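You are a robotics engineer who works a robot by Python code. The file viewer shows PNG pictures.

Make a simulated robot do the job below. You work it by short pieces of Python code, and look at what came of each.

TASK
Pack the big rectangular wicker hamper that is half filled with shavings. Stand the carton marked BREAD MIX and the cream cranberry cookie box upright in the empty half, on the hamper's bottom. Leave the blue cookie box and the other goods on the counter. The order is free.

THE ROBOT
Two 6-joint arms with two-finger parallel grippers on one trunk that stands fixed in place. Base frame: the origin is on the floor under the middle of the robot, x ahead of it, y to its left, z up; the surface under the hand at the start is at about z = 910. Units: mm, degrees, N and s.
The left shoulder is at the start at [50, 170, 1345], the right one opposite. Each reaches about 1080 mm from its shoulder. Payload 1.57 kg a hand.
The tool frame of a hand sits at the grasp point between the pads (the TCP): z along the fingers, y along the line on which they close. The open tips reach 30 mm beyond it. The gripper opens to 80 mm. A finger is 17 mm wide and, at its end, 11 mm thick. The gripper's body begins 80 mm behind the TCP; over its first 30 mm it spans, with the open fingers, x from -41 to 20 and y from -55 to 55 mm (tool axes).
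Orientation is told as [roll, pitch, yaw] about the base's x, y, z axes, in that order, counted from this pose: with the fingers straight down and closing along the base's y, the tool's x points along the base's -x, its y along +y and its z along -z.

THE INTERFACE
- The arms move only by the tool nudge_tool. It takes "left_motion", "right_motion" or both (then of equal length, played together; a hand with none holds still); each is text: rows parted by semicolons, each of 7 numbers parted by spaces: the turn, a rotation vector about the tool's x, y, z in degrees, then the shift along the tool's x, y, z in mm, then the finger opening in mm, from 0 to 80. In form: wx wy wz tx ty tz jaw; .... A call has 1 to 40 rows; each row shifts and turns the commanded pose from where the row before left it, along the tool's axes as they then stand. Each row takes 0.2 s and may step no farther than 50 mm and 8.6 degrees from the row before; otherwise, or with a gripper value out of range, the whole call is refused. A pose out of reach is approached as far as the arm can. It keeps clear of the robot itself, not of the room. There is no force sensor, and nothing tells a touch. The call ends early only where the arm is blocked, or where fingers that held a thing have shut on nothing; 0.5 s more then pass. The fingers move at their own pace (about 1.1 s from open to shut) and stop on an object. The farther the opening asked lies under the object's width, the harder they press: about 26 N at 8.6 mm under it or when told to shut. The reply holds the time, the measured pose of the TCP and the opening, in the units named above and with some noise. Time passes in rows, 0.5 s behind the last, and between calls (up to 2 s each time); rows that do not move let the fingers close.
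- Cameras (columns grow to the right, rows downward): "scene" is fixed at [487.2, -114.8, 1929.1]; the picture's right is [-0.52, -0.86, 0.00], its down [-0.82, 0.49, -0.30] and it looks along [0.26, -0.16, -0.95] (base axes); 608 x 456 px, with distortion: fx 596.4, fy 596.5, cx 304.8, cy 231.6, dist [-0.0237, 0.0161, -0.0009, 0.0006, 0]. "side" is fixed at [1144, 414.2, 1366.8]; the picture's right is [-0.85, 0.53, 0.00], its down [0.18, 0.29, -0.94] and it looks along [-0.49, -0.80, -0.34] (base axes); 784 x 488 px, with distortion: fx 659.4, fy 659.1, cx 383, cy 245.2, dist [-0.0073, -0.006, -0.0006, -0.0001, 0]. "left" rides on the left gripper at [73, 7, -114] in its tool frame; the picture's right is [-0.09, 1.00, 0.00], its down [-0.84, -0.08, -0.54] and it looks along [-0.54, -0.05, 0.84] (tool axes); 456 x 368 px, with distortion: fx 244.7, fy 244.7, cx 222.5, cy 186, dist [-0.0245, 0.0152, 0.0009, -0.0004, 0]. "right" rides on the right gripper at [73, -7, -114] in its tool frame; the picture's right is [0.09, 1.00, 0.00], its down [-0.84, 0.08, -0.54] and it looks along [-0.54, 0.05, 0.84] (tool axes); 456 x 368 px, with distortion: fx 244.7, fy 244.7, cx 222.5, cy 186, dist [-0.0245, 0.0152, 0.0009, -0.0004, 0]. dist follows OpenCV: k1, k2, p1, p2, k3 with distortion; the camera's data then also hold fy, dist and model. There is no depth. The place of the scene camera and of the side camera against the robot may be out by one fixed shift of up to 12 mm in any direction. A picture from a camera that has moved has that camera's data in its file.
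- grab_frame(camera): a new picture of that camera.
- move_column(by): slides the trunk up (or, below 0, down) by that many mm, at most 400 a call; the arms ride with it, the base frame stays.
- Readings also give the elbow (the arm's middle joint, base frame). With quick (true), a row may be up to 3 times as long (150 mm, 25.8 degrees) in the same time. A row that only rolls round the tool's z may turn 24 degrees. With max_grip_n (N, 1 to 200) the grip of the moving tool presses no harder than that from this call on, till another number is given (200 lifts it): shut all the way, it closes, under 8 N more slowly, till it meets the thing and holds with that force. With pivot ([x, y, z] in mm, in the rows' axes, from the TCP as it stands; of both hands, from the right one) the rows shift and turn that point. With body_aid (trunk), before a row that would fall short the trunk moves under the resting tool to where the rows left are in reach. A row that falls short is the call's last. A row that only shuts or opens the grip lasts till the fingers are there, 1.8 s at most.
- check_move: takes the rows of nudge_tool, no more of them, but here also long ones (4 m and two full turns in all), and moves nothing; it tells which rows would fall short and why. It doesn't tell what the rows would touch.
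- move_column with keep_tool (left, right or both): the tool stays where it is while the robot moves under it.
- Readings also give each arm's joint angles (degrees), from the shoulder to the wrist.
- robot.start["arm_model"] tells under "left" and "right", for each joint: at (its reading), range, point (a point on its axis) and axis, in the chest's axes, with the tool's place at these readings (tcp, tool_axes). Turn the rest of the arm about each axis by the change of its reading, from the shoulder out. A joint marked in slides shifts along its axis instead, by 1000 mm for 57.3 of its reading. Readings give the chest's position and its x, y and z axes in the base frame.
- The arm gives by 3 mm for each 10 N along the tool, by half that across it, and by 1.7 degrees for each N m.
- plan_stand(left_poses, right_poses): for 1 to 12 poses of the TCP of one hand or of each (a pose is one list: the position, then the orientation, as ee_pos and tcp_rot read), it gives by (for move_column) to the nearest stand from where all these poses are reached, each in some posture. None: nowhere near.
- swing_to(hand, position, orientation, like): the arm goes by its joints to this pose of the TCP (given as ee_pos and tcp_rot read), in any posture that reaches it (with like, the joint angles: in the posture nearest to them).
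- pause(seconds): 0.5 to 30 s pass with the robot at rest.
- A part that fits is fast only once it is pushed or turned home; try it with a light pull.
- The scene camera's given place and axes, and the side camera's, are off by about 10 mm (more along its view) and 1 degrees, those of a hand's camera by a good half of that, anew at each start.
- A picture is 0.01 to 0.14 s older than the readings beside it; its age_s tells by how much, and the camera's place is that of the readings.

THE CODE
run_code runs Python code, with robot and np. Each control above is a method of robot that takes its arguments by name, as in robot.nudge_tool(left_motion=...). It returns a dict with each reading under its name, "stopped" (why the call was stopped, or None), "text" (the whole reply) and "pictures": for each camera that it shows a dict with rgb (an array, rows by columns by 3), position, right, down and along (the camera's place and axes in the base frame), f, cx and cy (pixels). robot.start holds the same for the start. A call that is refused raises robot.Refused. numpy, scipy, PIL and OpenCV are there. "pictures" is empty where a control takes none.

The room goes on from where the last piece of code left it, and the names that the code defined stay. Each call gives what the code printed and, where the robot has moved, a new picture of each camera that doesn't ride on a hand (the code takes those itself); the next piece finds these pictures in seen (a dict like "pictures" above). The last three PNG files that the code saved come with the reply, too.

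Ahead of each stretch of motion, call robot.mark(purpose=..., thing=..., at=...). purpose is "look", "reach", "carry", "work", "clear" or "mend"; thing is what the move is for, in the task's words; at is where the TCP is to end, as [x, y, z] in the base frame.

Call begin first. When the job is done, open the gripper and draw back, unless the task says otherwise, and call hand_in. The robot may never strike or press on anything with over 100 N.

Request:
begin()

```text
The code runs in /workdir/runs/start0.
time: 0.0
left_ee_pos: [709.1, -13.3, 1125.0]
left_tcp_rot: [0.0, 0.0, 0.1]
left_finger_gap: 79.9
left_joint angles: [-15.5, 0.0, 7.6, 8.6, 0.0, -90.0, 15.5]
left_elbow: [612.5, 14.6, 1345.1]
right_ee_pos: [582.1, -538.1, 1123.1]
right_tcp_rot: [0.1, 0.0, 0.0]
right_finger_gap: 79.9
right_joint angles: [34.6, 0.0, 7.1, 7.1, 0.0, -89.9, -34.6]
right_elbow: [500.3, -478.0, 1344.1]
trunk travel left (down, up): [-850.0, 120.0]
chest position: [0.4, -0.8, 1345.4]
chest axes: [[1.0, 0.0002, -0.0005], [-0.0002, 1.0, 0.0008], [0.0006, -0.0008, 1.0]]
at 0 s; pictures: scene, side
```

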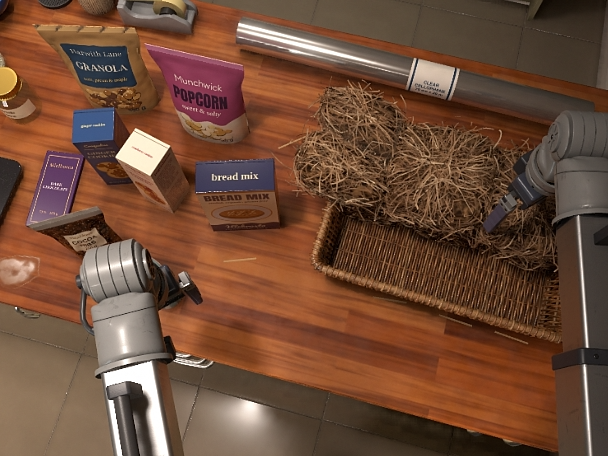

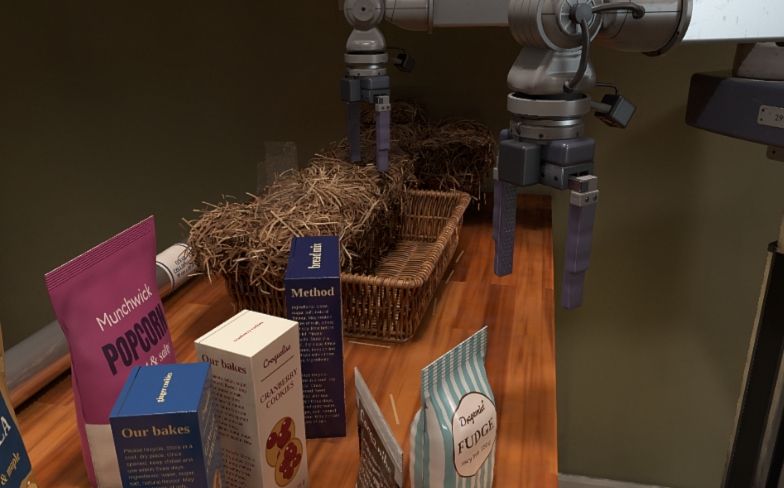

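```python
from PIL import Image
import cv2
print(robot.start.keys())
print(robot.start["arm_model"])
P={}
for c in ["scene","side","left","right"]:
    r=robot.grab_frame(camera=c)
    p=r["pictures"][c]
    P[c]=p
    print(c,{k:v for k,v in p.items() if k!='rgb'})
def save(p,name,s=2,box=None):
    im=Image.fromarray(np.asarray(p['rgb']).astype(np.uint8))
    if box: im=im.crop(box)
    im=im.resize((int(im.width*s),int(im.height*s)),Image.LANCZOS)
    im.save(name)
save(P['scene'],'scene.png',2.5)
save(P['left'],'left.png',2.5)
save(P['right'],'right.png',2.5)
```

```text
dict_keys(['stopped', 'text', 'time', 'left_ee_pos', 'left_tcp_rot', 'left_finger_gap', 'left_joint angles', 'left_elbow', 'right_ee_pos', 'right_tcp_rot', 'right_finger_gap', 'right_joint angles', 'right_elbow', 'trunk travel left (down, up)', 'chest position', 'chest axes', 'pictures', 'arm_model'])
{'left': {'at': [-15.47, 0.0, 7.57, 8.64, 0.0, -90.0, 15.48], 'range': [[-107.0, 107.0], [0.0, 0.0], [0.0, 14.0], [0.0, 14.0], [-164.0, 164.0], [-115.0, 115.0], [-172.0, 172.0]], 'point': [[49.3, 170.9, -109.4], [49.3, 171.0, 0.6], [446.5, 61.1, 0.9], [611.1, 15.6, 1.0], [611.1, 15.6, 1.0], [707.5, -11.1, 1.1], [707.5, -11.2, -63.9]], 'axis': [[-0.0005, 0.0008, 1.0], [0.0, 0.0, 0.0], [0.9638, -0.2667, 0.0007], [0.9638, -0.2667, 0.0007], [-0.9638, 0.2667, -0.0007], [-0.2667, -0.9638, 0.0005], [-0.0005, 0.0007, 1.0]], 'slides': [False, False, True, True, False, False, False], 'tcp': [707.6, -11.3, -218.9], 'tool_axes': [[-1.0, -0.0002, -0.0005], [-0.0002, 1.0, -0.0007], [0.0005, -0.0007, -1.0]]}, 'right': {'at': [34.61, 0.0, 7.05, 7.05, 0.03, -89.92, -34.64], 'range': [[-107.0, 107.0], [0.0, 0.0], [0.0, 14.0], [0.0, 14.0], [-164.0, 164.0], [-115.0, 115.0], [-172.0, 172.0]], 'point': [[49.3, -169.1, -109.2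], [49.3, -169.0, 0.8], [381.0, -397.9, 1.2], [498.8, -479.2, 1.3], [498.8, -479.2, 1.3], [581.1, -536.0, 1.4], [581.2, -536.1, -63.6]], 'axis': [[0.0005, -0.0008, -1.0], [0.0, 0.0, 0.0], [0.823, -0.568, 0.0009], [0.823, -0.568, 0.0009], [0.823, -0.568, 0.0009], [-0.568, -0.823, -0.0001], [0.0019, -0.0012, -1.0]], 'slides': [False, False, True, True, False, False, False], 'tcp': [581.5, -536.3, -218.6], 'tool_axes': [[-1.0, -0.0005, -0.0019], [-0.0006, 1.0, -0.0012], [0.0019, -0.0012, -1.0]]}}
scene {'position': array([ 487.2, -114.8, 1929.1]), 'right': array([-0.5151, -0.8571,  0.    ]), 'down': array([-0.8173,  0.4912, -0.3011]), 'along': array([ 0.2581, -0.1551, -0.9536]), 'f': 596.4, 'cx': 304.8, 'cy': 231.6, 'fy': 596.5, 'dist': array([-0.0237,  0.0161, -0.0009,  0.0006,  0.    ]), 'model': 'radial', 'age_s': 0.115}
side {'position': array([1144. ,  414.2, 1366.8]), 'right': array([-0.8507,  0.5256,  0.    ]), 'down': array([ 0.1812,  0.2933, -0.9387]), 'along': array([-0.4934, -0.7986, -0.3448]), 'f': 659.4, 'cx': 383.0, 'cy': 245.2, 'fy': 659.1, 'dist': array([-0.0073, -0.006 , -0.0006, -0.0001,  0.    ]), 'model': 'radial', 'age_s': 0.125}
left {'position': array([ 636.9,   -6.7, 1238.8]), 'right': array([0.0915, 0.9958, 0.0011]), 'down': array([ 0.837 , -0.0775,  0.5416]), 'along': array([ 0.5393, -0.0486, -0.8406]), 'f': 244.7, 'cx': 222.5, 'cy': 186.0, 'fy': 244.7, 'dist': array([-0.0245,  0.0152,  0.0009, -0.0004,  0.    ]), 'model': 'radial', 'age_s': 0.138}
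right {'position': array([ 510.2, -545.2, 1237.8]), 'right': array([-0.0932,  0.9957, -0.0014]), 'down': array([0.8363, 0.0791, 0.5425]), 'along': array([ 0.5402,  0.0493, -0.84  ]), 'f': 244.7, 'cx': 222.5, 'cy': 186.0, 'fy': 244.7, 'dist': array([-0.0245,  0.0152,  0.0009, -0.0004,  0.    ]), 'model': 'radial', 'age_s': 0.115}
at 0 s; pictures: scene.png, left.png, right.png
```

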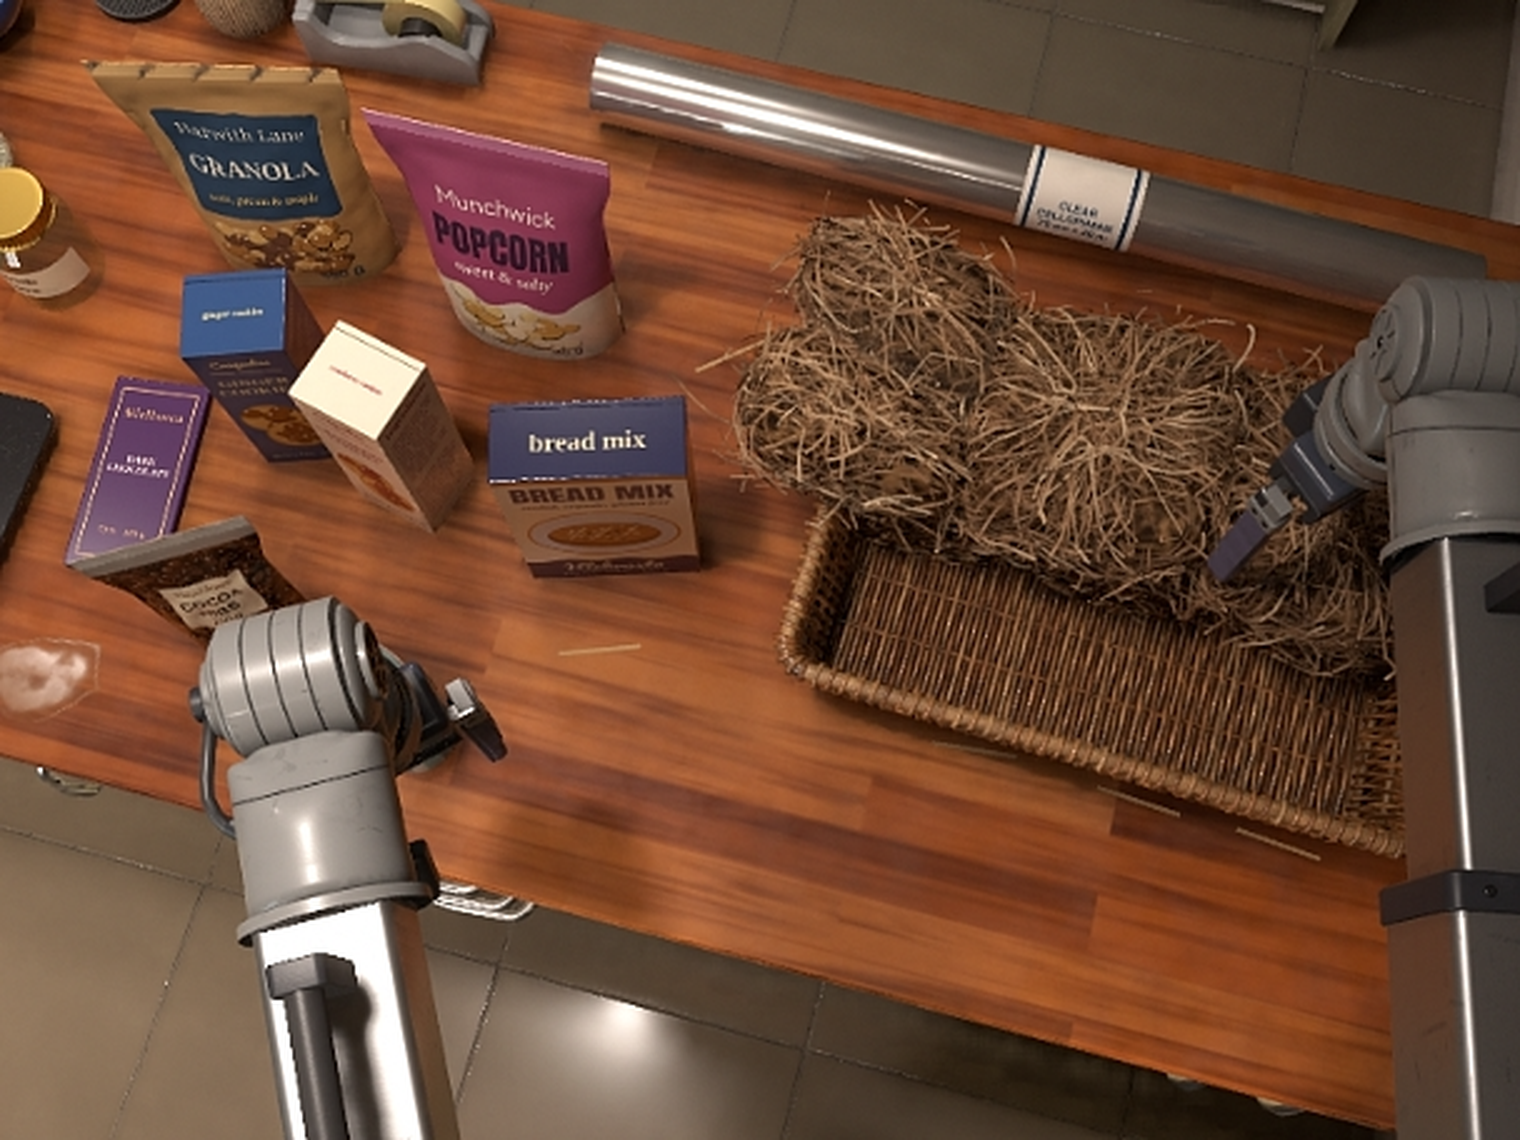

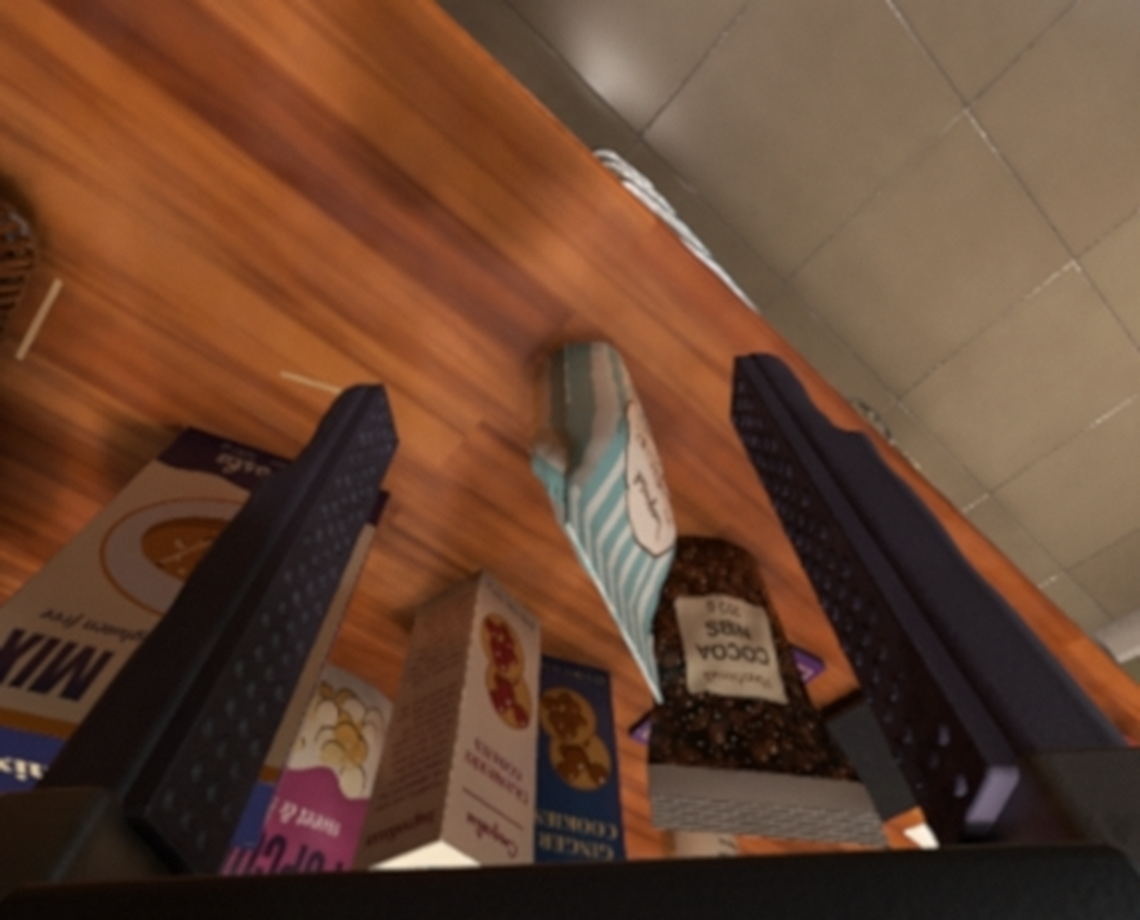

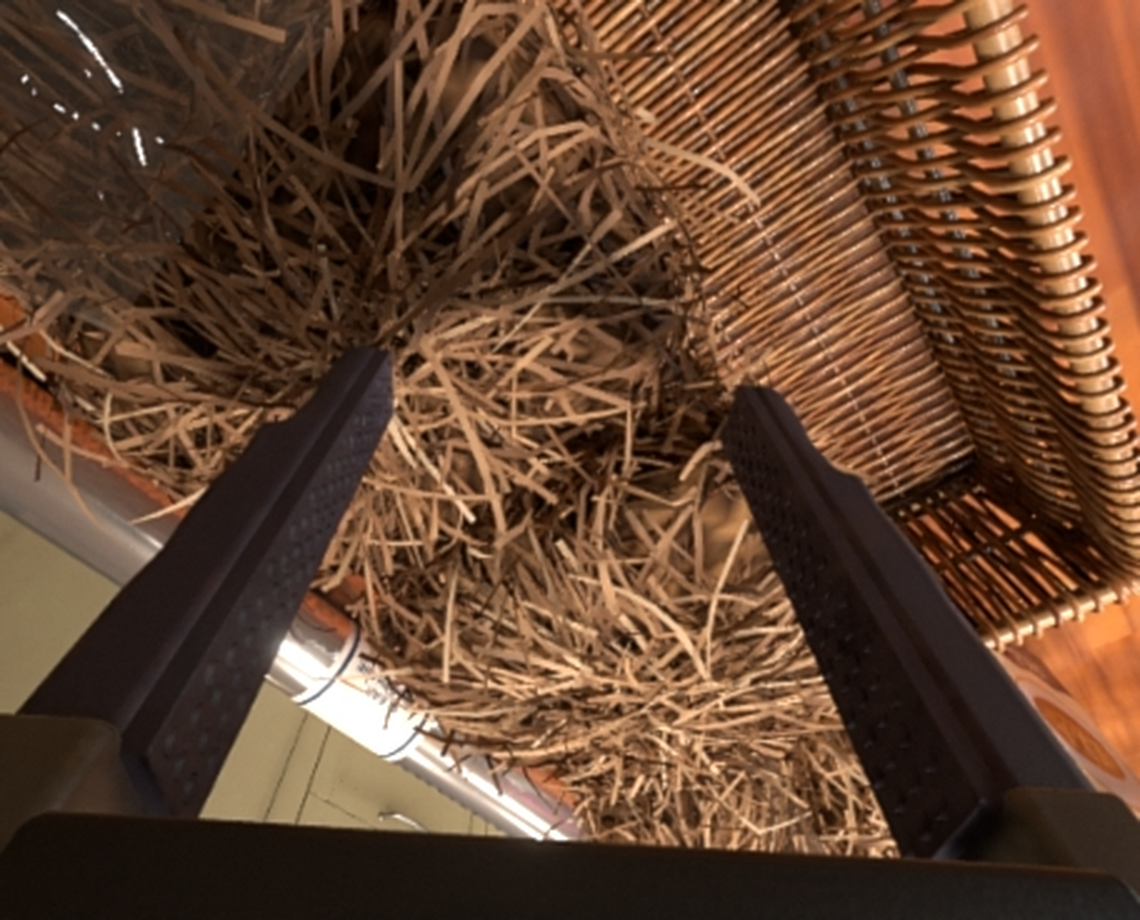

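```python
save(P['side'],'side.png',4,(150,170,500,488))
save(P['scene'],'scene_a.png',6,(60,95,300,260))
save(P['side'],'side_all.png',2)
```

```text
at 0 s; pictures: side.png, scene_a.png, side_all.png
```

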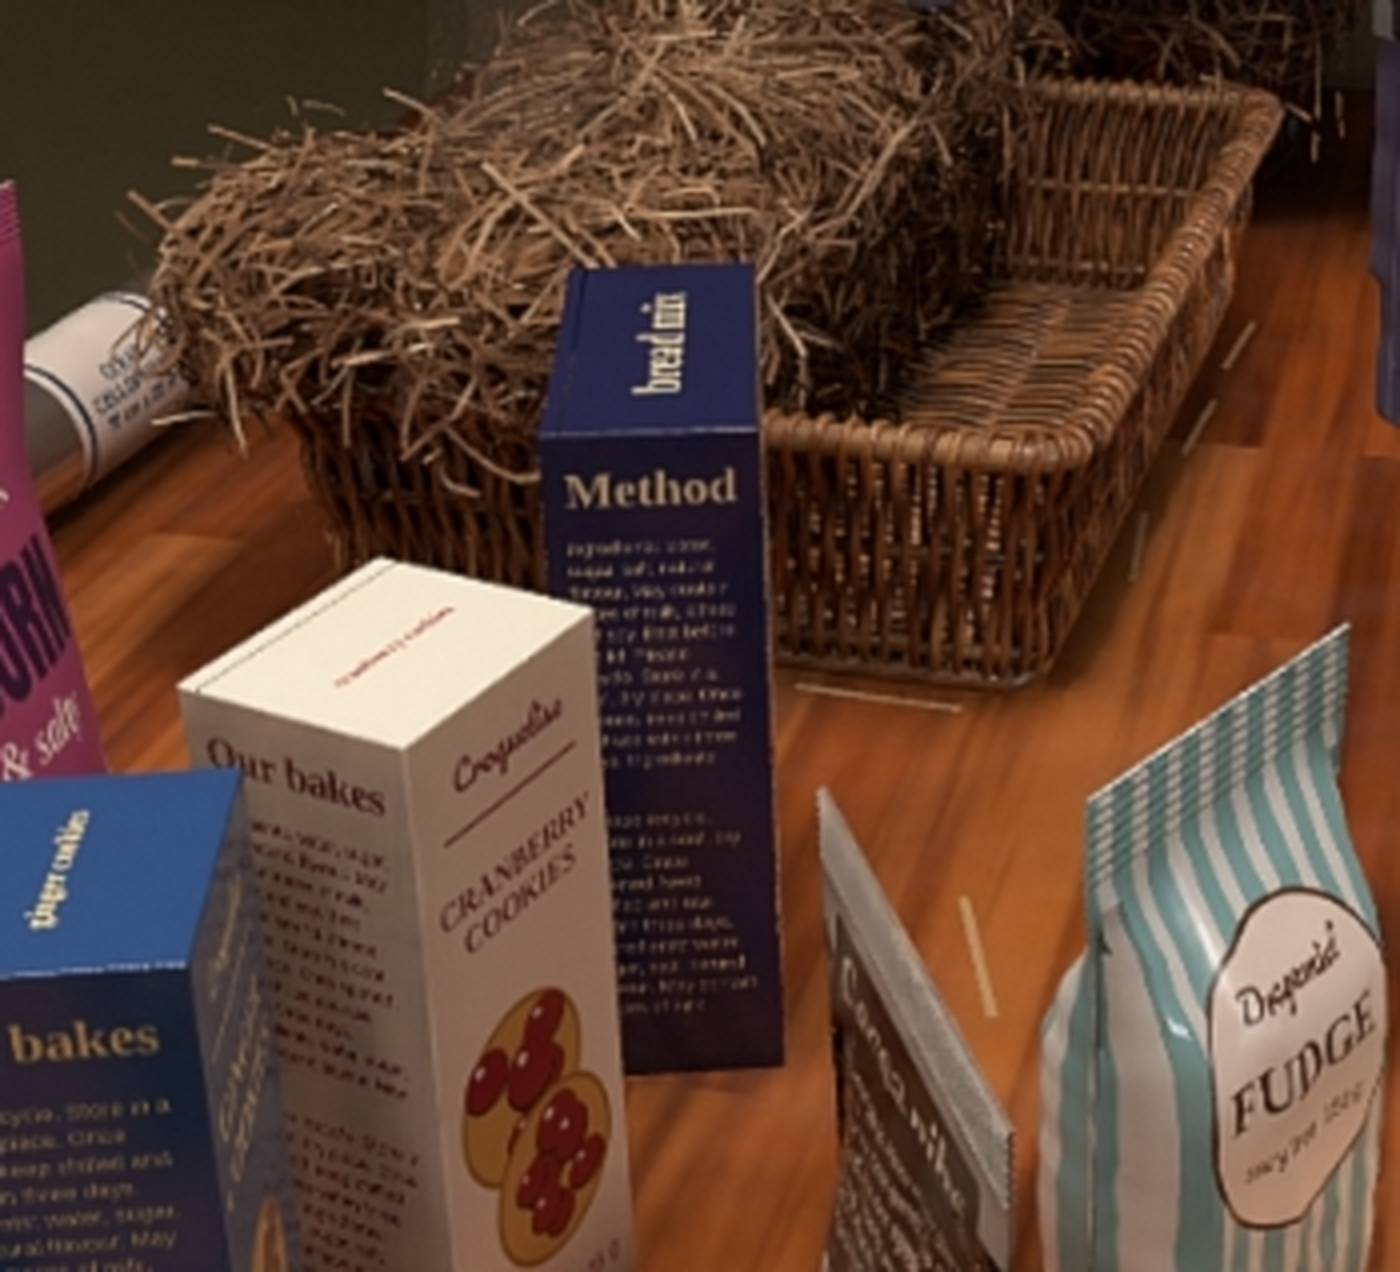

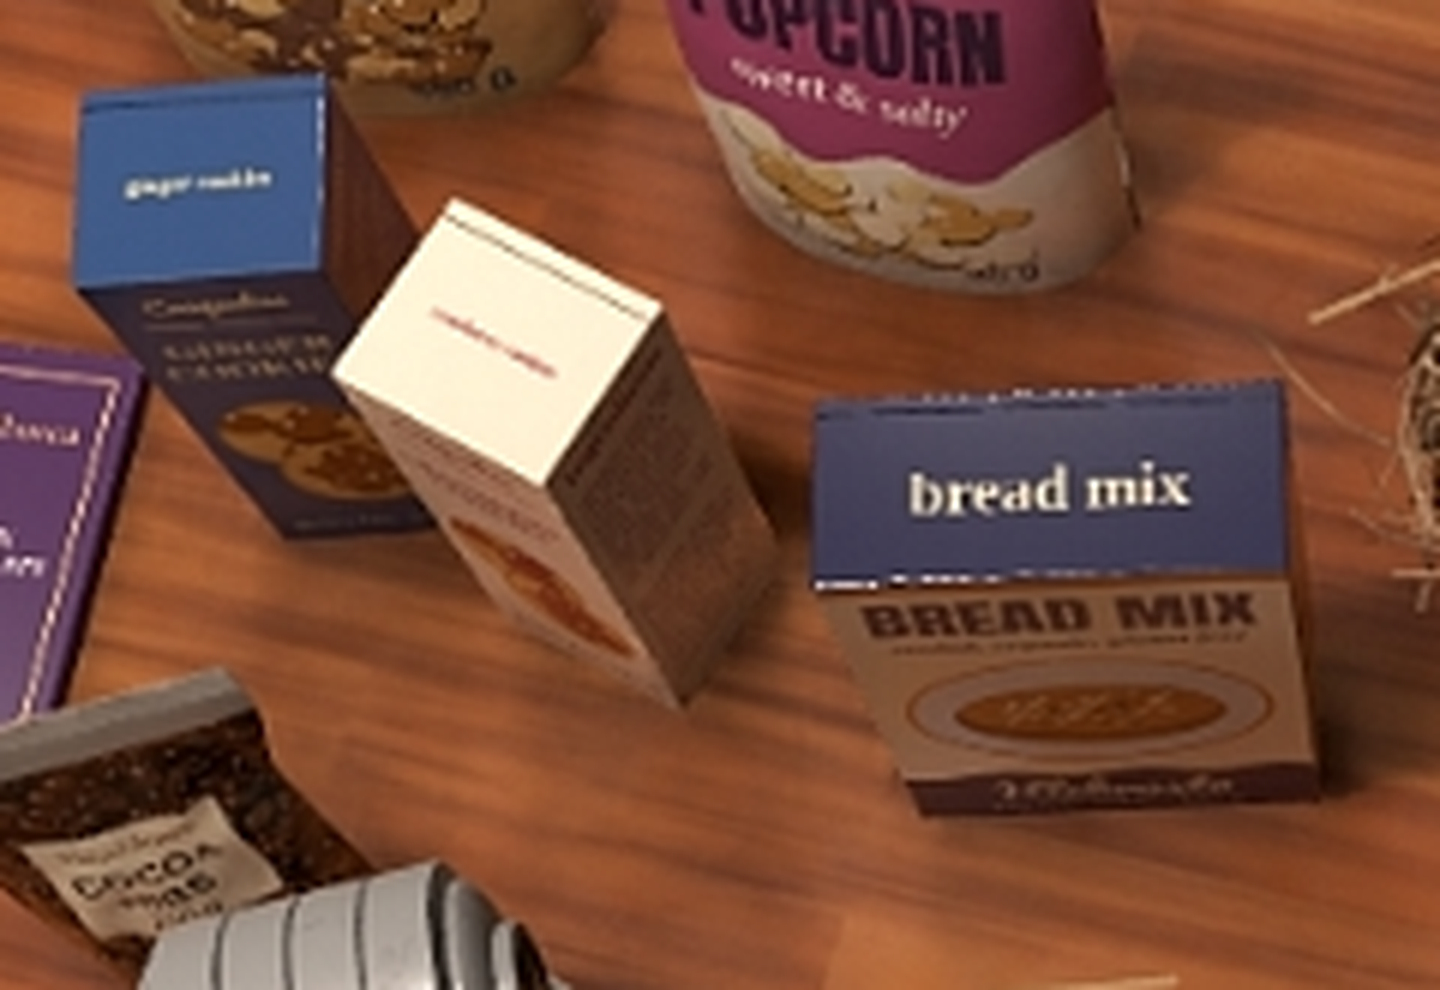

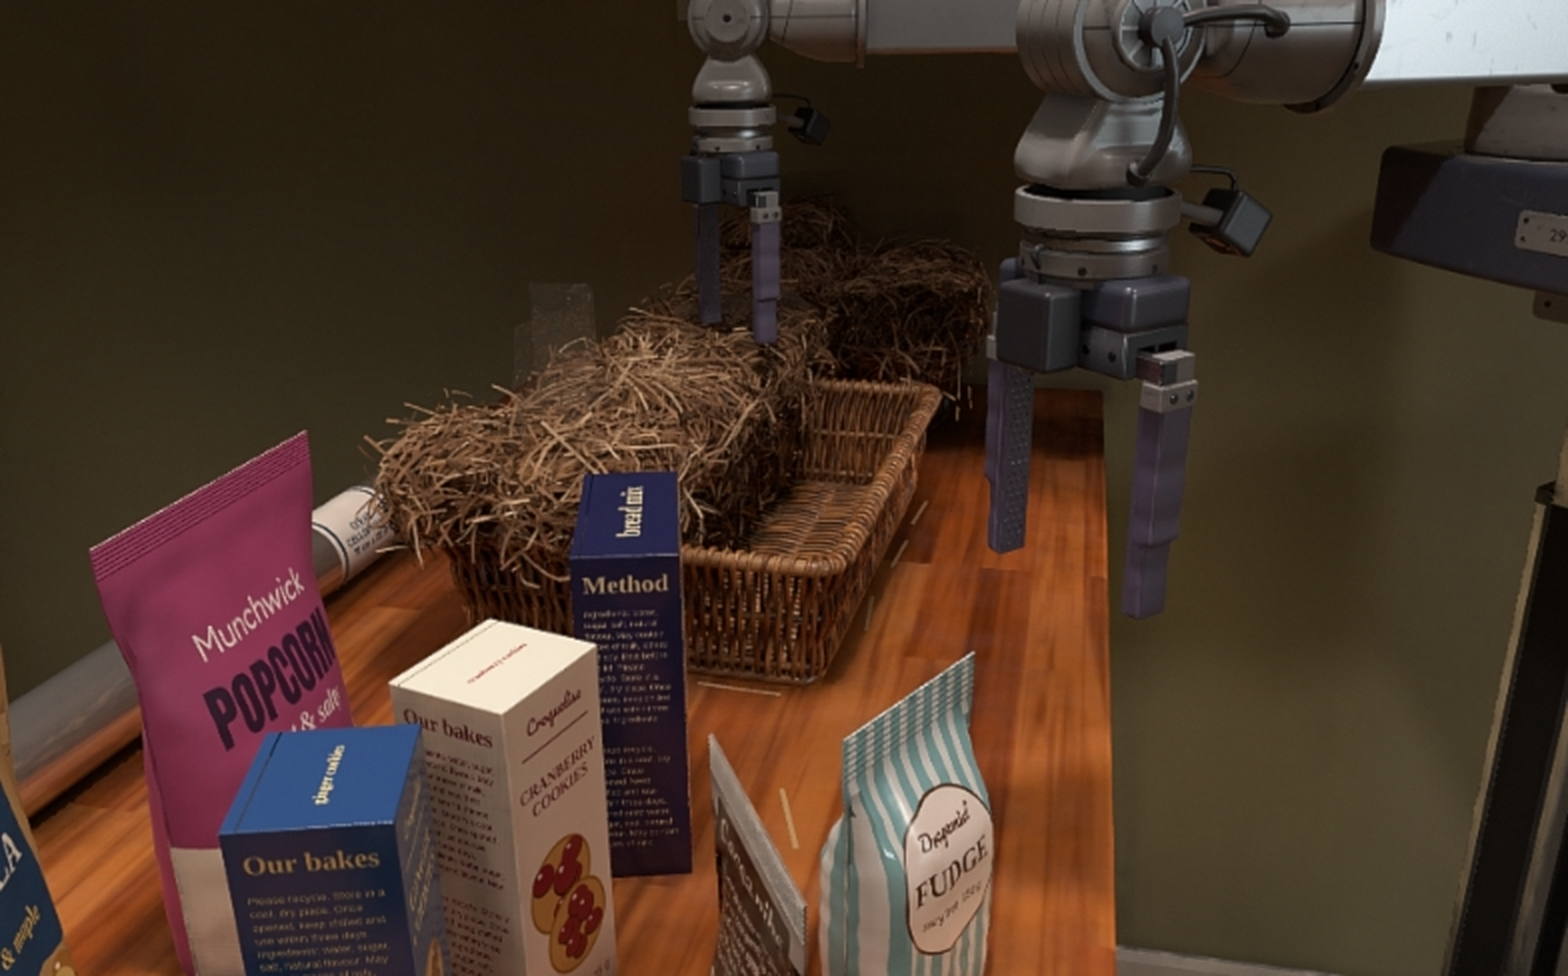

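```python
from scipy.spatial.transform import Rotation as Rot
from scipy.optimize import least_squares
def KD(p): return np.array([[p['f'],0,p['cx']],[0,p['fy'],p['cy']],[0,0,1]]),np.array(p['dist'],float)
def RM(p):
    M=np.array([p['right'],p['down'],p['along']],float)
    u,s,vt=np.linalg.svd(M); return u@vt
def ray(p,uv):
    K,D=KD(p); n=cv2.undistortPoints(np.array([[uv]],float),K,D)[0,0]
    d=RM(p).T@np.array([n[0],n[1],1]); return np.array(p['position'],float),d/np.linalg.norm(d)
def proj(p,X):
    K,D=KD(p); X=np.atleast_2d(np.array(X,float)); c=(X-p['position'])@RM(p).T
    return cv2.projectPoints(c,np.zeros(3),np.zeros(3),K,D)[0][:,0]
def onz(p,uv,z):
    o,d=ray(p,uv); return o+d*(z-o[2])/d[2]
def tri(*obs):
    A=np.zeros((3,3));b=np.zeros(3);rs=[ray(p,uv) for p,uv in obs]
    for o,d in rs:
        M=np.eye(3)-np.outer(d,d);A+=M;b+=M@o
    X=np.linalg.solve(A,b)
    return X,[round(float(np.linalg.norm(np.cross(X-o,d))),1) for o,d in rs]
np.set_printoptions(precision=1,suppress=True)
def cv(x,y,s,x0=0,y0=0): return (x/s+x0-0.5,y/s+y0-0.5)
A=lambda x,y:cv(x,y,6,60,95)
S=lambda x,y:cv(x,y,4,150,170)
pts={
'b_tFL':(A(812,590),S(759,428)),
'b_tBL':(A(816,402),S(541,434)),
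'b_tBR':(A(1282,378),S(571,268)),
'b_tFR':(A(1287,572),S(754,264)),
'b_bFL':(A(920,817),S(785,1065)),
'c_tFL':(A(334,374),S(403,749)),
'c_tBL':(A(455,198),S(178,685)),
'c_tBR':(A(662,305),S(383,558)),
'c_tFR':(A(543,486),S(594,608)),
'g_tFR':(A(322,268),S(241,768)),
'g_tFL':(A(75,289),S(188,968)),
}
for k,(a,s) in pts.items(): print(k,*tri((P['scene'],a),(P['side'],s)))
for k,uv in {'b_bFL':A(920,817),'b_bFR':A(1320,800),'c_bFR':A(683,708),'c_bBR':A(778,545),'g_bFL':A(286,540)}.items(): print(k,onz(P['scene'],uv,910))
for h in ['left','right']:
    c=np.array(robot.start[h+'_ee_pos'])
    for sg in (1,-1):
        X=c+[0,sg*45,-30]; print(h,sg,proj(P['scene'],X)*2.5,proj(P['side'],X)*2)
print(robot.check_move(left_motion="0 0 0 0 0 -30 80")['text'])
print(robot.check_move(left_motion="0 0 0 0 0 -100 80")['text'])
print(robot.check_move(left_motion="0 0 0 0 0 -100 80",right_motion="0 0 0 0 0 -100 80")['text'])
```

```text
b_tFL [ 850.2 -142.  1100.7] [2.9, 2.9]
b_tBL [ 897.7 -167.7 1099.3] [5.1, 5.1]
b_tBR [ 841.5 -271.9 1102.7] [5.6, 5.6]
b_tFR [ 794.2 -246.2 1103.5] [4.8, 4.8]
b_bFL [ 850.8 -140.2  906.9] [0.2, 0.2]
c_tFL [ 977.   -64.4 1081.8] [4.1, 4.1]
c_tBL [1008.6 -114.4 1082.1] [6.1, 6.1]
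c_tBR [ 949.4 -146.8 1085.7] [5.0, 5.0]
c_tFR [ 917.8  -97.  1086. ] [3.5, 3.5]
g_tFR [1008.   -75.1 1080.8] [5.2, 5.2]
g_tFL [1038.2  -15.9 1076.7] [4.6, 4.6]
b_bFL [ 849.5 -140.   910. ]
b_bFR [ 792.5 -245.3  910. ]
c_bFR [916.9 -94.9 910. ]
c_bBR [ 949.  -144.2  910. ]
g_bFL [1028.6  -15.1  910. ]
left 1 [[332.5 832.8]] [[1128.7  628. ]]
left -1 [[475. 751.]] [[999.9 562.9]]
right 1 [[1227.6  559.2]] [[767.4 356.9]]
right -1 [[1348.2  485.9]] [[713.9 335.3]]
left hand would fall short: row 1 (row 1: the arm can't take that pose from this posture; short by 30.0 mm and 0.0 degrees; no clear posture reaches the last pose from here; it does with the tool turned by [-30.0, 0.0, 0.0] degrees about the base axes; with body_aid the robot looks for a place from which the rows are in reach)
left hand would fall short: row 1 (row 1: the arm can't take that pose from this posture; short by 100.0 mm and 0.0 degrees; the last pose is in reach with the trunk moved by 100.0 mm; with body_aid the robot looks for a place from which the rows are in reach)
left hand would fall short: row 1 (row 1: the arm can't take that pose from this posture; short by 100.0 mm and 0.0 degrees; the last pose is in reach with the trunk moved by 100.0 mm; with body_aid the robot looks for a place from which the rows are in reach)
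right hand would fall short: row 1 (row 1: the arm can't take that pose from this posture; short by 100.0 mm and 0.0 degrees; the last pose is in reach with the trunk moved by 100.0 mm; with body_aid the robot looks for a place from which the rows are in reach)
at 0 s; pictures: scene, side
```

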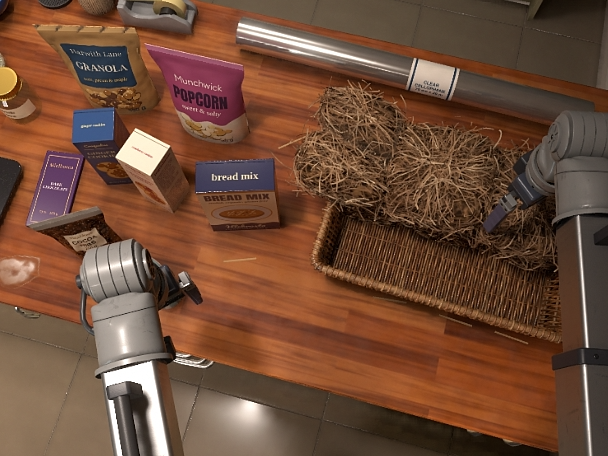

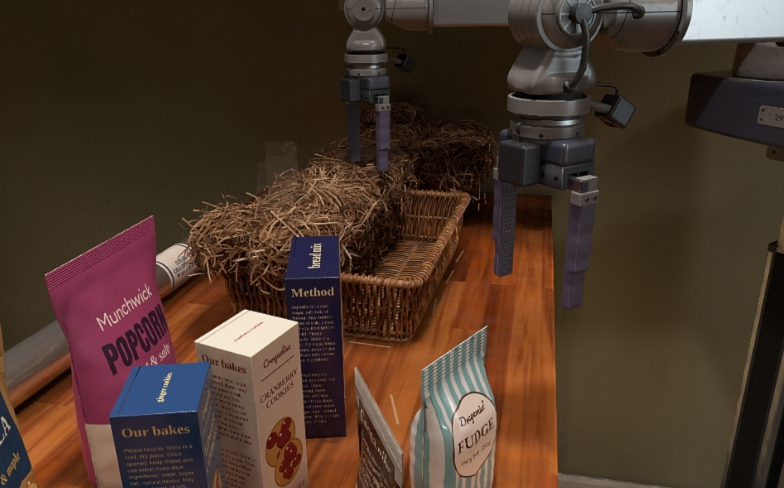

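```python
def avg(c,n=6):
    ps=[robot.grab_frame(camera=c)['pictures'][c] for i in range(n)]
    p=dict(ps[0]); p['rgb']=np.mean([q['rgb'] for q in ps],0)
    for k in ['position','right','down','along']: p[k]=np.mean([q[k] for q in ps],0)
    return p
P0={c:avg(c) for c in ["scene","side","left","right"]}
from PIL import ImageDraw
def tile(p,box,s,g=0.7,grid=10,marks=()):
    a=(255*(np.asarray(p['rgb'])/255.)**g).astype(np.uint8)
    im=Image.fromarray(a).crop(box); im=im.resize((im.width*s,im.height*s),Image.BICUBIC)
    d=ImageDraw.Draw(im)
    for m in marks:
        x,y=(m[0]+.5-box[0])*s,(m[1]+.5-box[1])*s; d.ellipse([x-2,y-2,x+2,y+2],fill=(0,255,0))
    return im
def sheet(ims,name,cols=2):
    w=max(i.width for i in ims);h=max(i.height for i in ims)
    S_=Image.new('RGB',(w*cols,h*((len(ims)+cols-1)//cols)))
    for k,i in enumerate(ims): S_.paste(i,((k%cols)*w,(k//cols)*h))
    S_.save(name)
sheet([tile(P0['scene'],(155,255,215,315),10),tile(P0['scene'],(470,185,530,245),10),tile(P0['side'],(480,210,600,330),5),tile(P0['side'],(340,125,400,185),10)],'tips.png')
tile(P0['scene'],(280,140,608,370),5).save('hamper.png')
tile(P0['left'],(0,100,380,368),4).save('l.png')
```

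```text
at 0 s; pictures: tips.png, hamper.png, l.png
```

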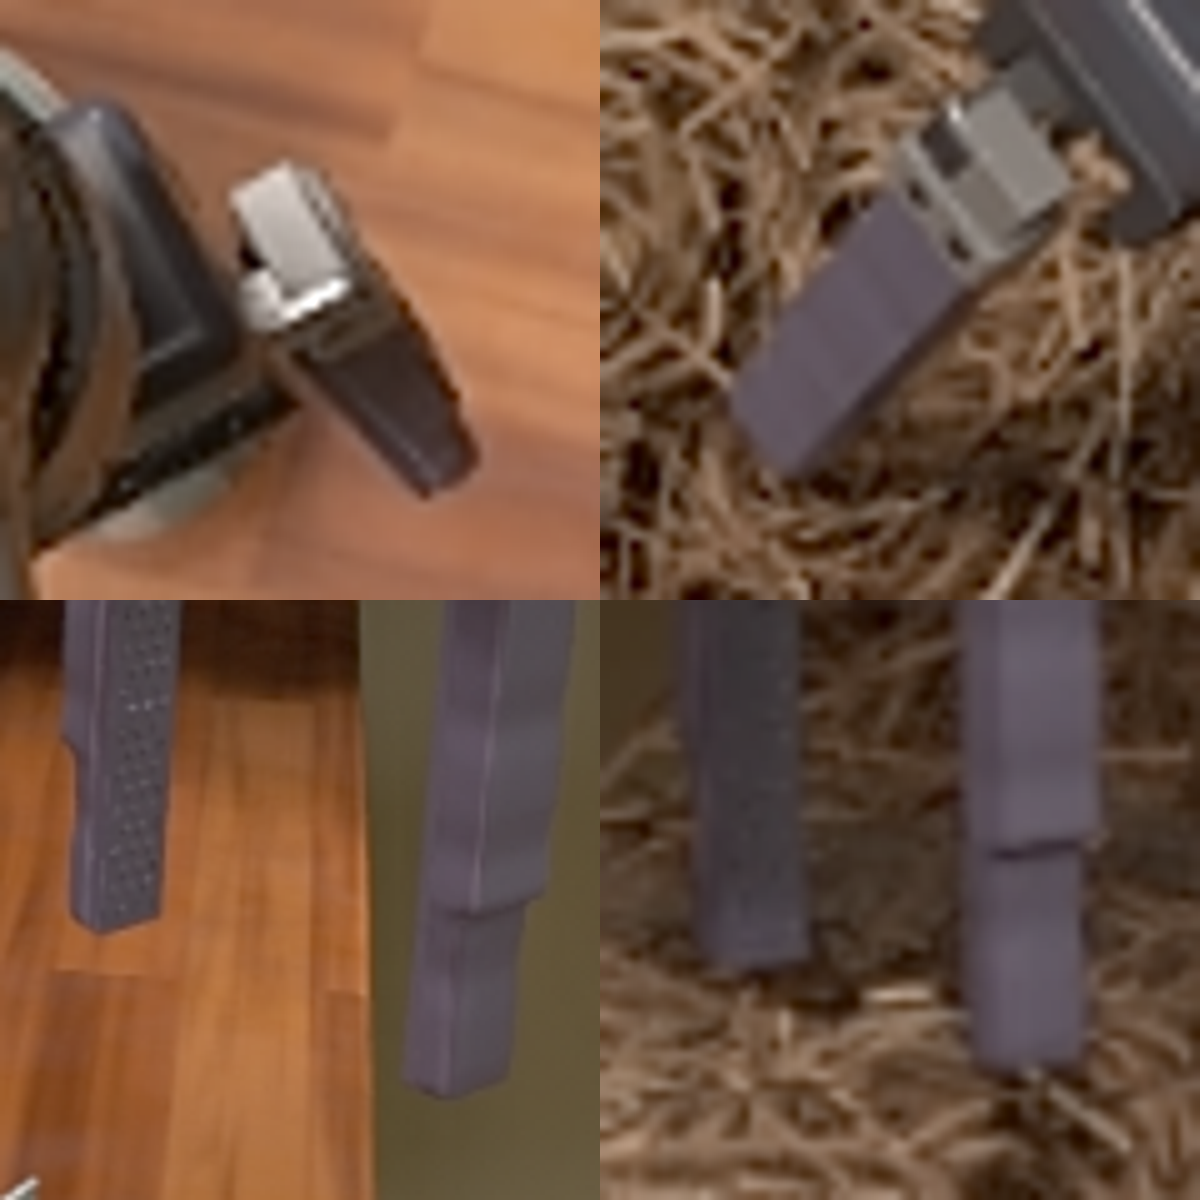

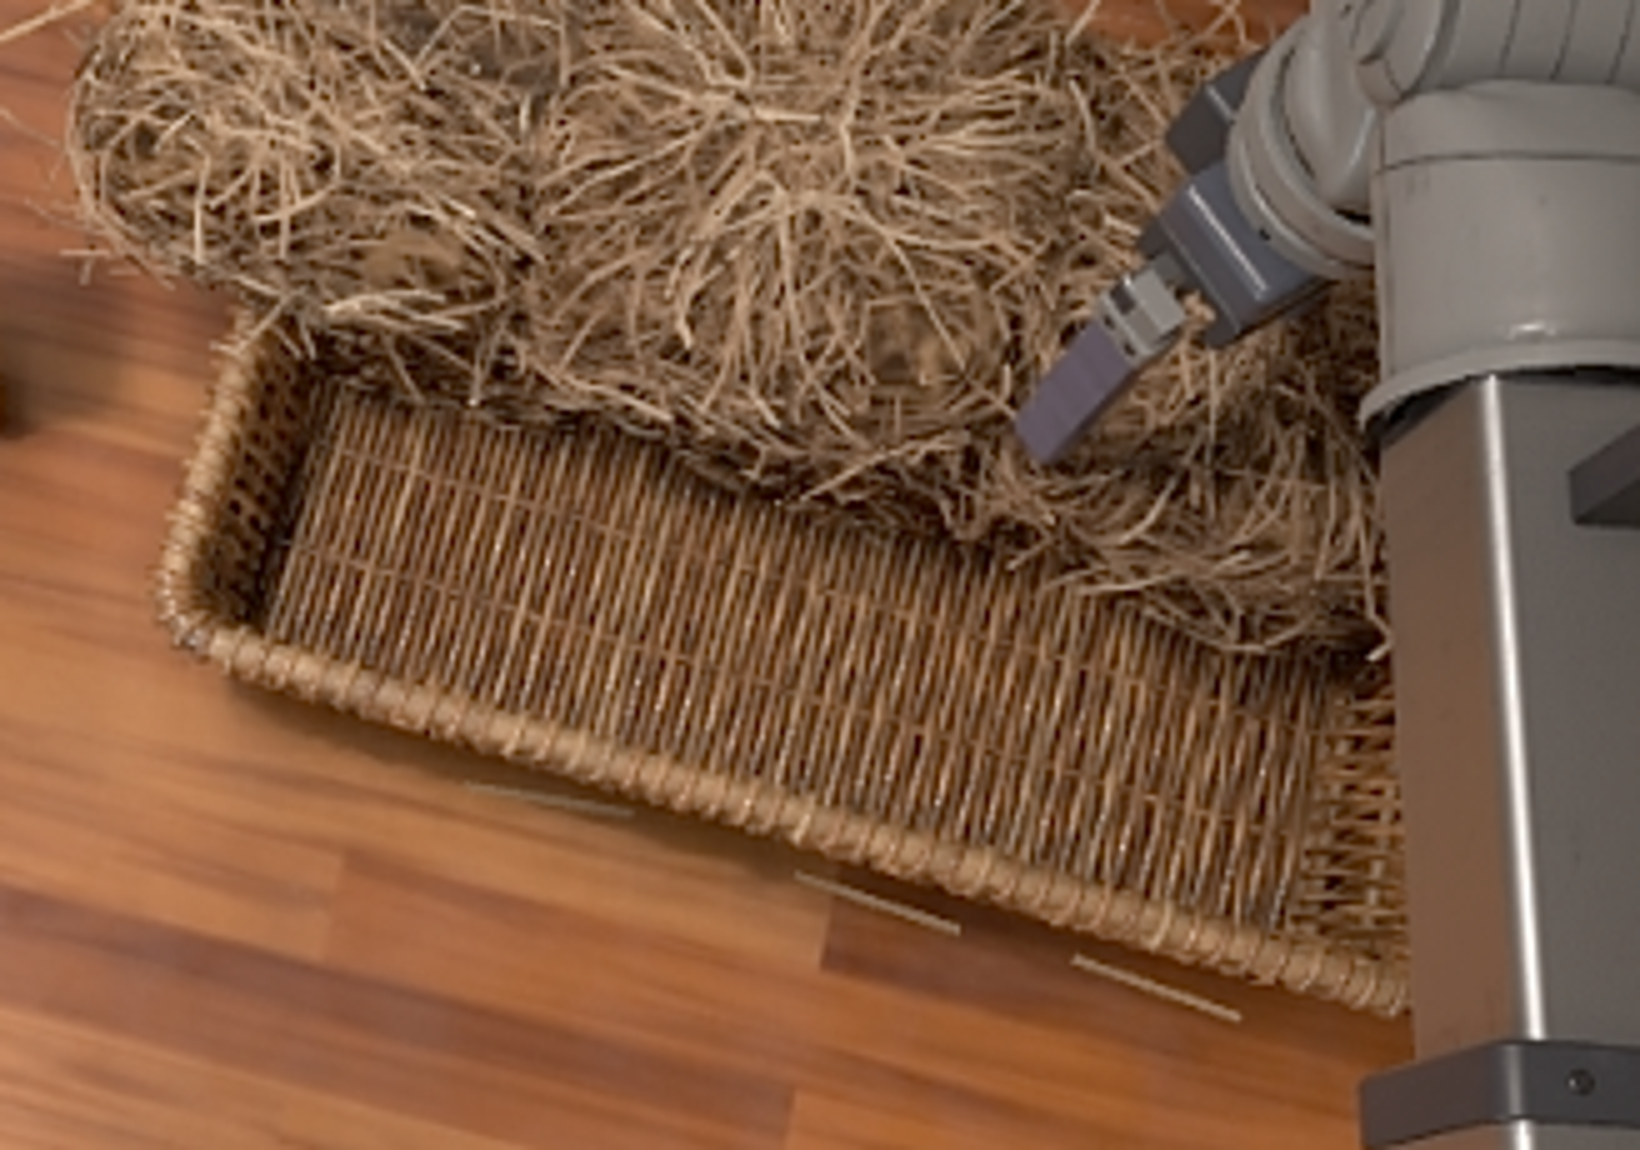

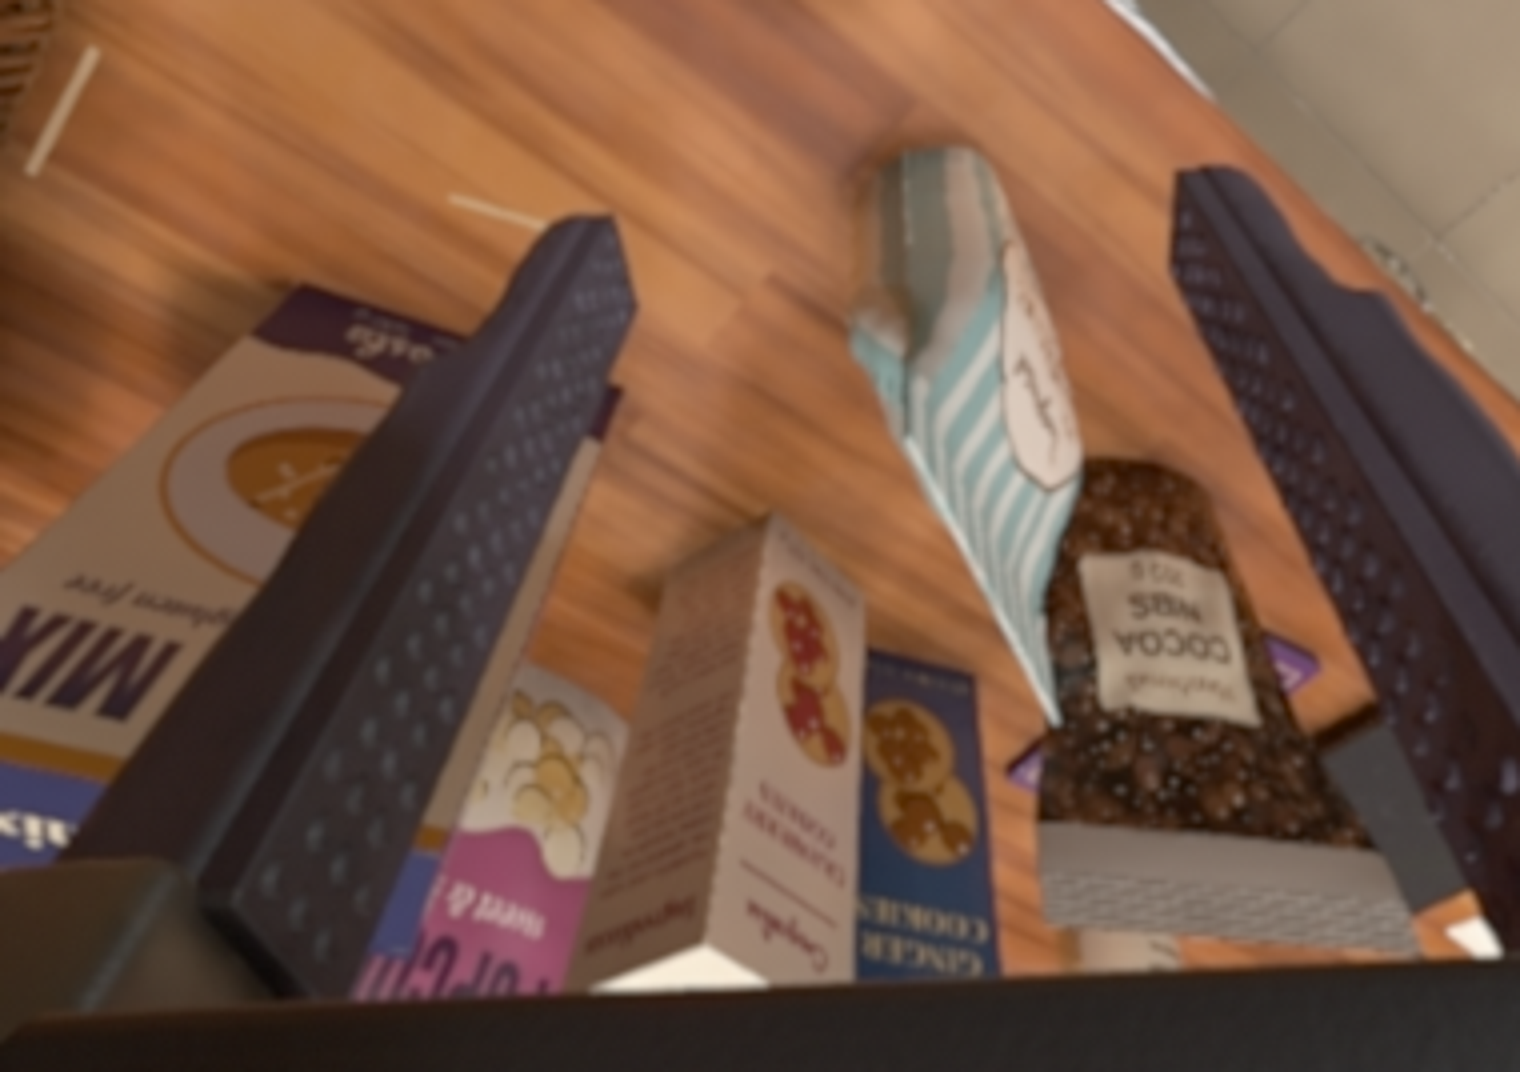

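```python
T1=lambda x,y:cv(x,y,10,155,255); T2=lambda x,y:cv(x-600,y,10,470,185)
T3=lambda x,y:cv(x,y-600,5,480,210); T4=lambda x,y:cv(x-600,y-600,10,340,125)
L=lambda x,y:cv(x,y,4,0,100); H=lambda x,y:cv(x,y,5,280,140); F=lambda x,y:cv(x,y,2.5)
Lp=np.array(robot.start['left_ee_pos']);Rp=np.array(robot.start['right_ee_pos'])
known=[('side',Lp+[8.5,-40,-30],T3(97,935)),('side',Lp+[-8.5,-40,-30],T3(159,917)),('side',Lp+[8.5,51,-30],T3(445,1101)),('side',Lp+[-8.5,51,-30],T3(506,1081)),('side',Lp+[8.5,40,-30],T3(404,1085)),
('side',Rp+[8.5,-40,-30],T4(720,970)),('side',Rp+[-8.5,-40,-30],T4(810,958)),('side',Rp+[8.5,51,-30],T4(1000,1074)),('side',Rp+[-8.5,51,-30],T4(1083,1063)),
('scene',Lp+[-8.5,-40,-30],T1(425,498)),('scene',Lp+[-8.5,-51,-30],T1(484,464)),('scene',Rp+[8.5,51,-30],T2(724,405)),('scene',Rp+[-8.5,51,-30],T2(782,480)),
('left',Lp+[-8.5,-40,-30],L(610,215)),('left',Lp+[8.5,-40,-30],L(637,305)),('left',Lp+[-8.5,40,-30],L(1177,172)),('left',Lp+[8.5,40,-30],L(1172,270)),
('right',Rp+[-8.5,-40,-30],F(388,350)),('right',Rp+[8.5,-40,-30],F(394,408)),('right',Rp+[-8.5,40,-30],F(738,387)),('right',Rp+[8.5,40,-30],F(722,443))]
ties={k:[('scene',a),('side',s)] for k,(a,s) in pts.items()}
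ties['b_bFL'].append(('left',L(624,388)))
ties['b_bFR']=[('scene',A(1320,800)),('left',L(301,284))]
ties['c_bFR']=[('scene',A(683,708)),('left',L(772,514))]
ties['c_bBR']=[('scene',A(778,545)),('left',L(668,578))]
ties['c_tFR'].append(('left',L(703,947)))
ties['g_bFL']=[('scene',A(286,540)),('left',L(975,673))]
ties['s1a']=[('scene',F(640,646)),('side',S(965,898)),('left',L(450,198))]
ties['s1b']=[('scene',F(559,654)),('side',S(992,1016))]
ties['s2a']=[('left',L(95,47)),('side',S(962,710))]
ties['s2b']=[('left',L(30,175)),('side',S(796,687))]
ties['s3a']=[('scene',H(465,787)),('side',S(1136,580))]
ties['s3b']=[('scene',H(632,812)),('side',S(1143,515))]
ties['s4a']=[('scene',H(797,876)),('side',S(1186,452))]
ties['s4b']=[('scene',H(960,930)),('side',S(1213,402))]
ties['s5a']=[('scene',H(1075,961)),('side',S(1226,368))]
ties['s5b']=[('scene',H(1240,1018)),('side',S(1253,323))]
ties['fudge_a']=[('left',L(905,437)),('side',S(1349,622))]
ties['fudge_b']=[('left',L(1058,724)),('side',S(1088,799))]
ties['cocoa_a']=[('left',L(1040,920)),('side',S(822,788)),('scene',A(228,667))]
ties['cocoa_b']=[('left',L(1420,955)),('side',S(1013,1135)),('scene',F(68,564))]
cams=['scene','side','left','right']
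def adj(p,v):
    q=dict(p); R=Rot.from_rotvec(np.radians(v[3:])).as_matrix(); M=RM(p)
    q['position']=np.array(p['position'])+v[:3]
    q['right'],q['down'],q['along']=[R@m for m in M]; return q
names=list(ties)
X0=np.array([tri(*[(P0[c],uv) for c,uv in ties[k]])[0] for k in names])
def res(x,verbose=False):
    C={c:adj(P0[c],x[6*i:6*i+6]) for i,c in enumerate(cams)}
    zt=x[24]; X=x[25:].reshape(-1,3); r=[]
    for i,c in enumerate(cams):
        sp,sr=(12,1) if i<2 else (4,.6)
        r+=list(x[6*i:6*i+3]/sp)+list(x[6*i+3:6*i+6]/sr)
    for c,Xk,uv in known:
        e=proj(C[c],Xk)[0]-uv; r+=list(e/(0.8 if c in cams[:2] else 1.5))
        if verbose: print(c,e)
    for k,Xk in zip(names,X):
        es=[proj(C[c],Xk)[0]-uv for c,uv in ties[k]]
        for e in es: r+=list(e/0.6)
        if k[0]=='s' or '_bF' in k or '_bB' in k: r.append((Xk[2]-zt)/1.)
        if verbose: print(k,Xk,np.array(es).ravel())
    r.append((zt-910)/4)
    return np.array(r)
sol=least_squares(res,np.r_[np.zeros(24),910,X0.ravel()],loss='soft_l1')
res(sol.x,True); print(sol.x[:24].reshape(4,6),sol.x[24])
C={c:adj(P0[c],sol.x[6*i:6*i+6]) for i,c in enumerate(cams)}
W=dict(zip(names,sol.x[25:].reshape(-1,3)))
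```

```text
side [ 0.5 -0. ]
side [ 0.9 -0. ]
side [-0.6  0.5]
side [ 0.5 -0. ]
side [-1.6 -0.8]
side [ 0.1 -0. ]
side [-0.4 -0.1]
side [-0.2  0.3]
side [0.3 0. ]
scene [-0.5  0.6]
scene [0.2 0.3]
scene [-0.2 -1.2]
scene [0.5 0.4]
left [ 1.9 -0.5]
left [1.5 1.9]
left [-2.1 -0.8]
left [-2.7  0.8]
right [ 1.1 -0.3]
right [0.1 2.9]
right [-0.3 -2.2]
right [-0.9  0.4]
b_tFL [ 856.7 -132.  1099.1] [-0.  0. -0. -0.]
b_tBL [ 903.6 -157.5 1099.2] [ 0.  -0.3  0.1  0.1]
b_tBR [ 846.3 -265.6 1099.1] [-0.   0.4 -0.2 -0.1]
b_tFR [ 799.3 -240.4 1098.5] [ 0.  -0.3  0.2  0.1]
b_bFL [ 855.6 -131.3  910.5] [ 0.2  0.1 -0.1  0.   0.1  0. ]
c_tFL [ 982.3  -50.6 1087.6] [ 0.  -0.1  0.1  0. ]
c_tBL [1012.6 -100.9 1087.9] [ 0.   0.1 -0.  -0. ]
c_tBR [ 954.4 -134.9 1088.2] [-0.   0.4 -0.2 -0.1]
c_tFR [ 924.2  -84.6 1088.5] [-0.1 -0.2  0.1  0.  -0.  -0. ]
g_tFR [1012.3  -60.9 1087.6] [-0.  0. -0. -0.]
g_tFL [1041.6   -0.6 1086.8] [ 0.  -0.2  0.1  0. ]
b_bFR [ 798.7 -239.8  910.2] [-0.3 -0.2 -0.1 -0.2]
c_bFR [925.8 -83.6 910.3] [-0.4 -0.1 -0.2 -0.3]
c_bBR [ 959.3 -135.2  910.6] [ 0.1 -0.4  0.3 -0.4]
g_bFL [1039.6   -0.4  910. ] [-0.   0.3 -0.1  0.4]
s1a [ 770.4 -173.5  910.3] [-0.1  0.1 -0.1 -0.  -0.  -0. ]
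s1b [ 795.5 -120.   910. ] [-0.1 -0.1  0.1 -0.1]
s2a [ 709.  -270.7  910.1] [-0.   0.1  0.1 -0. ]
s2b [ 749.  -315.7  910.2] [ 0.1 -0.  -0.  -0.1]
s3a [ 601.1 -318.4  910.4] [-0.   0.1 -0.1  0. ]
s3b [ 563.6 -364.8  910. ] [-0.1 -0.   0.  -0.2]
s4a [ 514.2 -402.3  910.8] [ 0.1  0.2 -0.2  0.3]
s4b [ 469.6 -441.1  910.2] [ 0. -0.  0. -0.]
s5a [ 440.1 -469.6  910.2] [ 0.  -0.1  0.1 -0. ]
s5b [ 394.4 -507.5  910.3] [ 0.  -0.1  0.1  0. ]
fudge_a [ 764.7  -15.6 1070.4] [ 0.1 -0.1 -0.1 -0.1]
fudge_b [ 860.6   15.5 1069.8] [-0.3  0.3  0.2  0.2]
cocoa_a [ 919.5    8.7 1088.2] [-0.1  0.2 -0.   0.1  0.1  0.3]
cocoa_b [ 946.7  116.4 1088.8] [ 0.7 -0.3 -0.2 -0.1  0.3 -0.2]
[[ -8.7   4.4  29.9   0.1  -0.2   0.5]
 [ -7.3 -14.  -11.2   0.   -0.5  -0.3]
 [  6.5  -1.9 -12.8   0.2   0.1   0.4]
 [  7.    0.1 -14.6  -0.2  -0.1   0.3]] 910.2770564909231
at 0 s; pictures: none, as the robot has not moved
```

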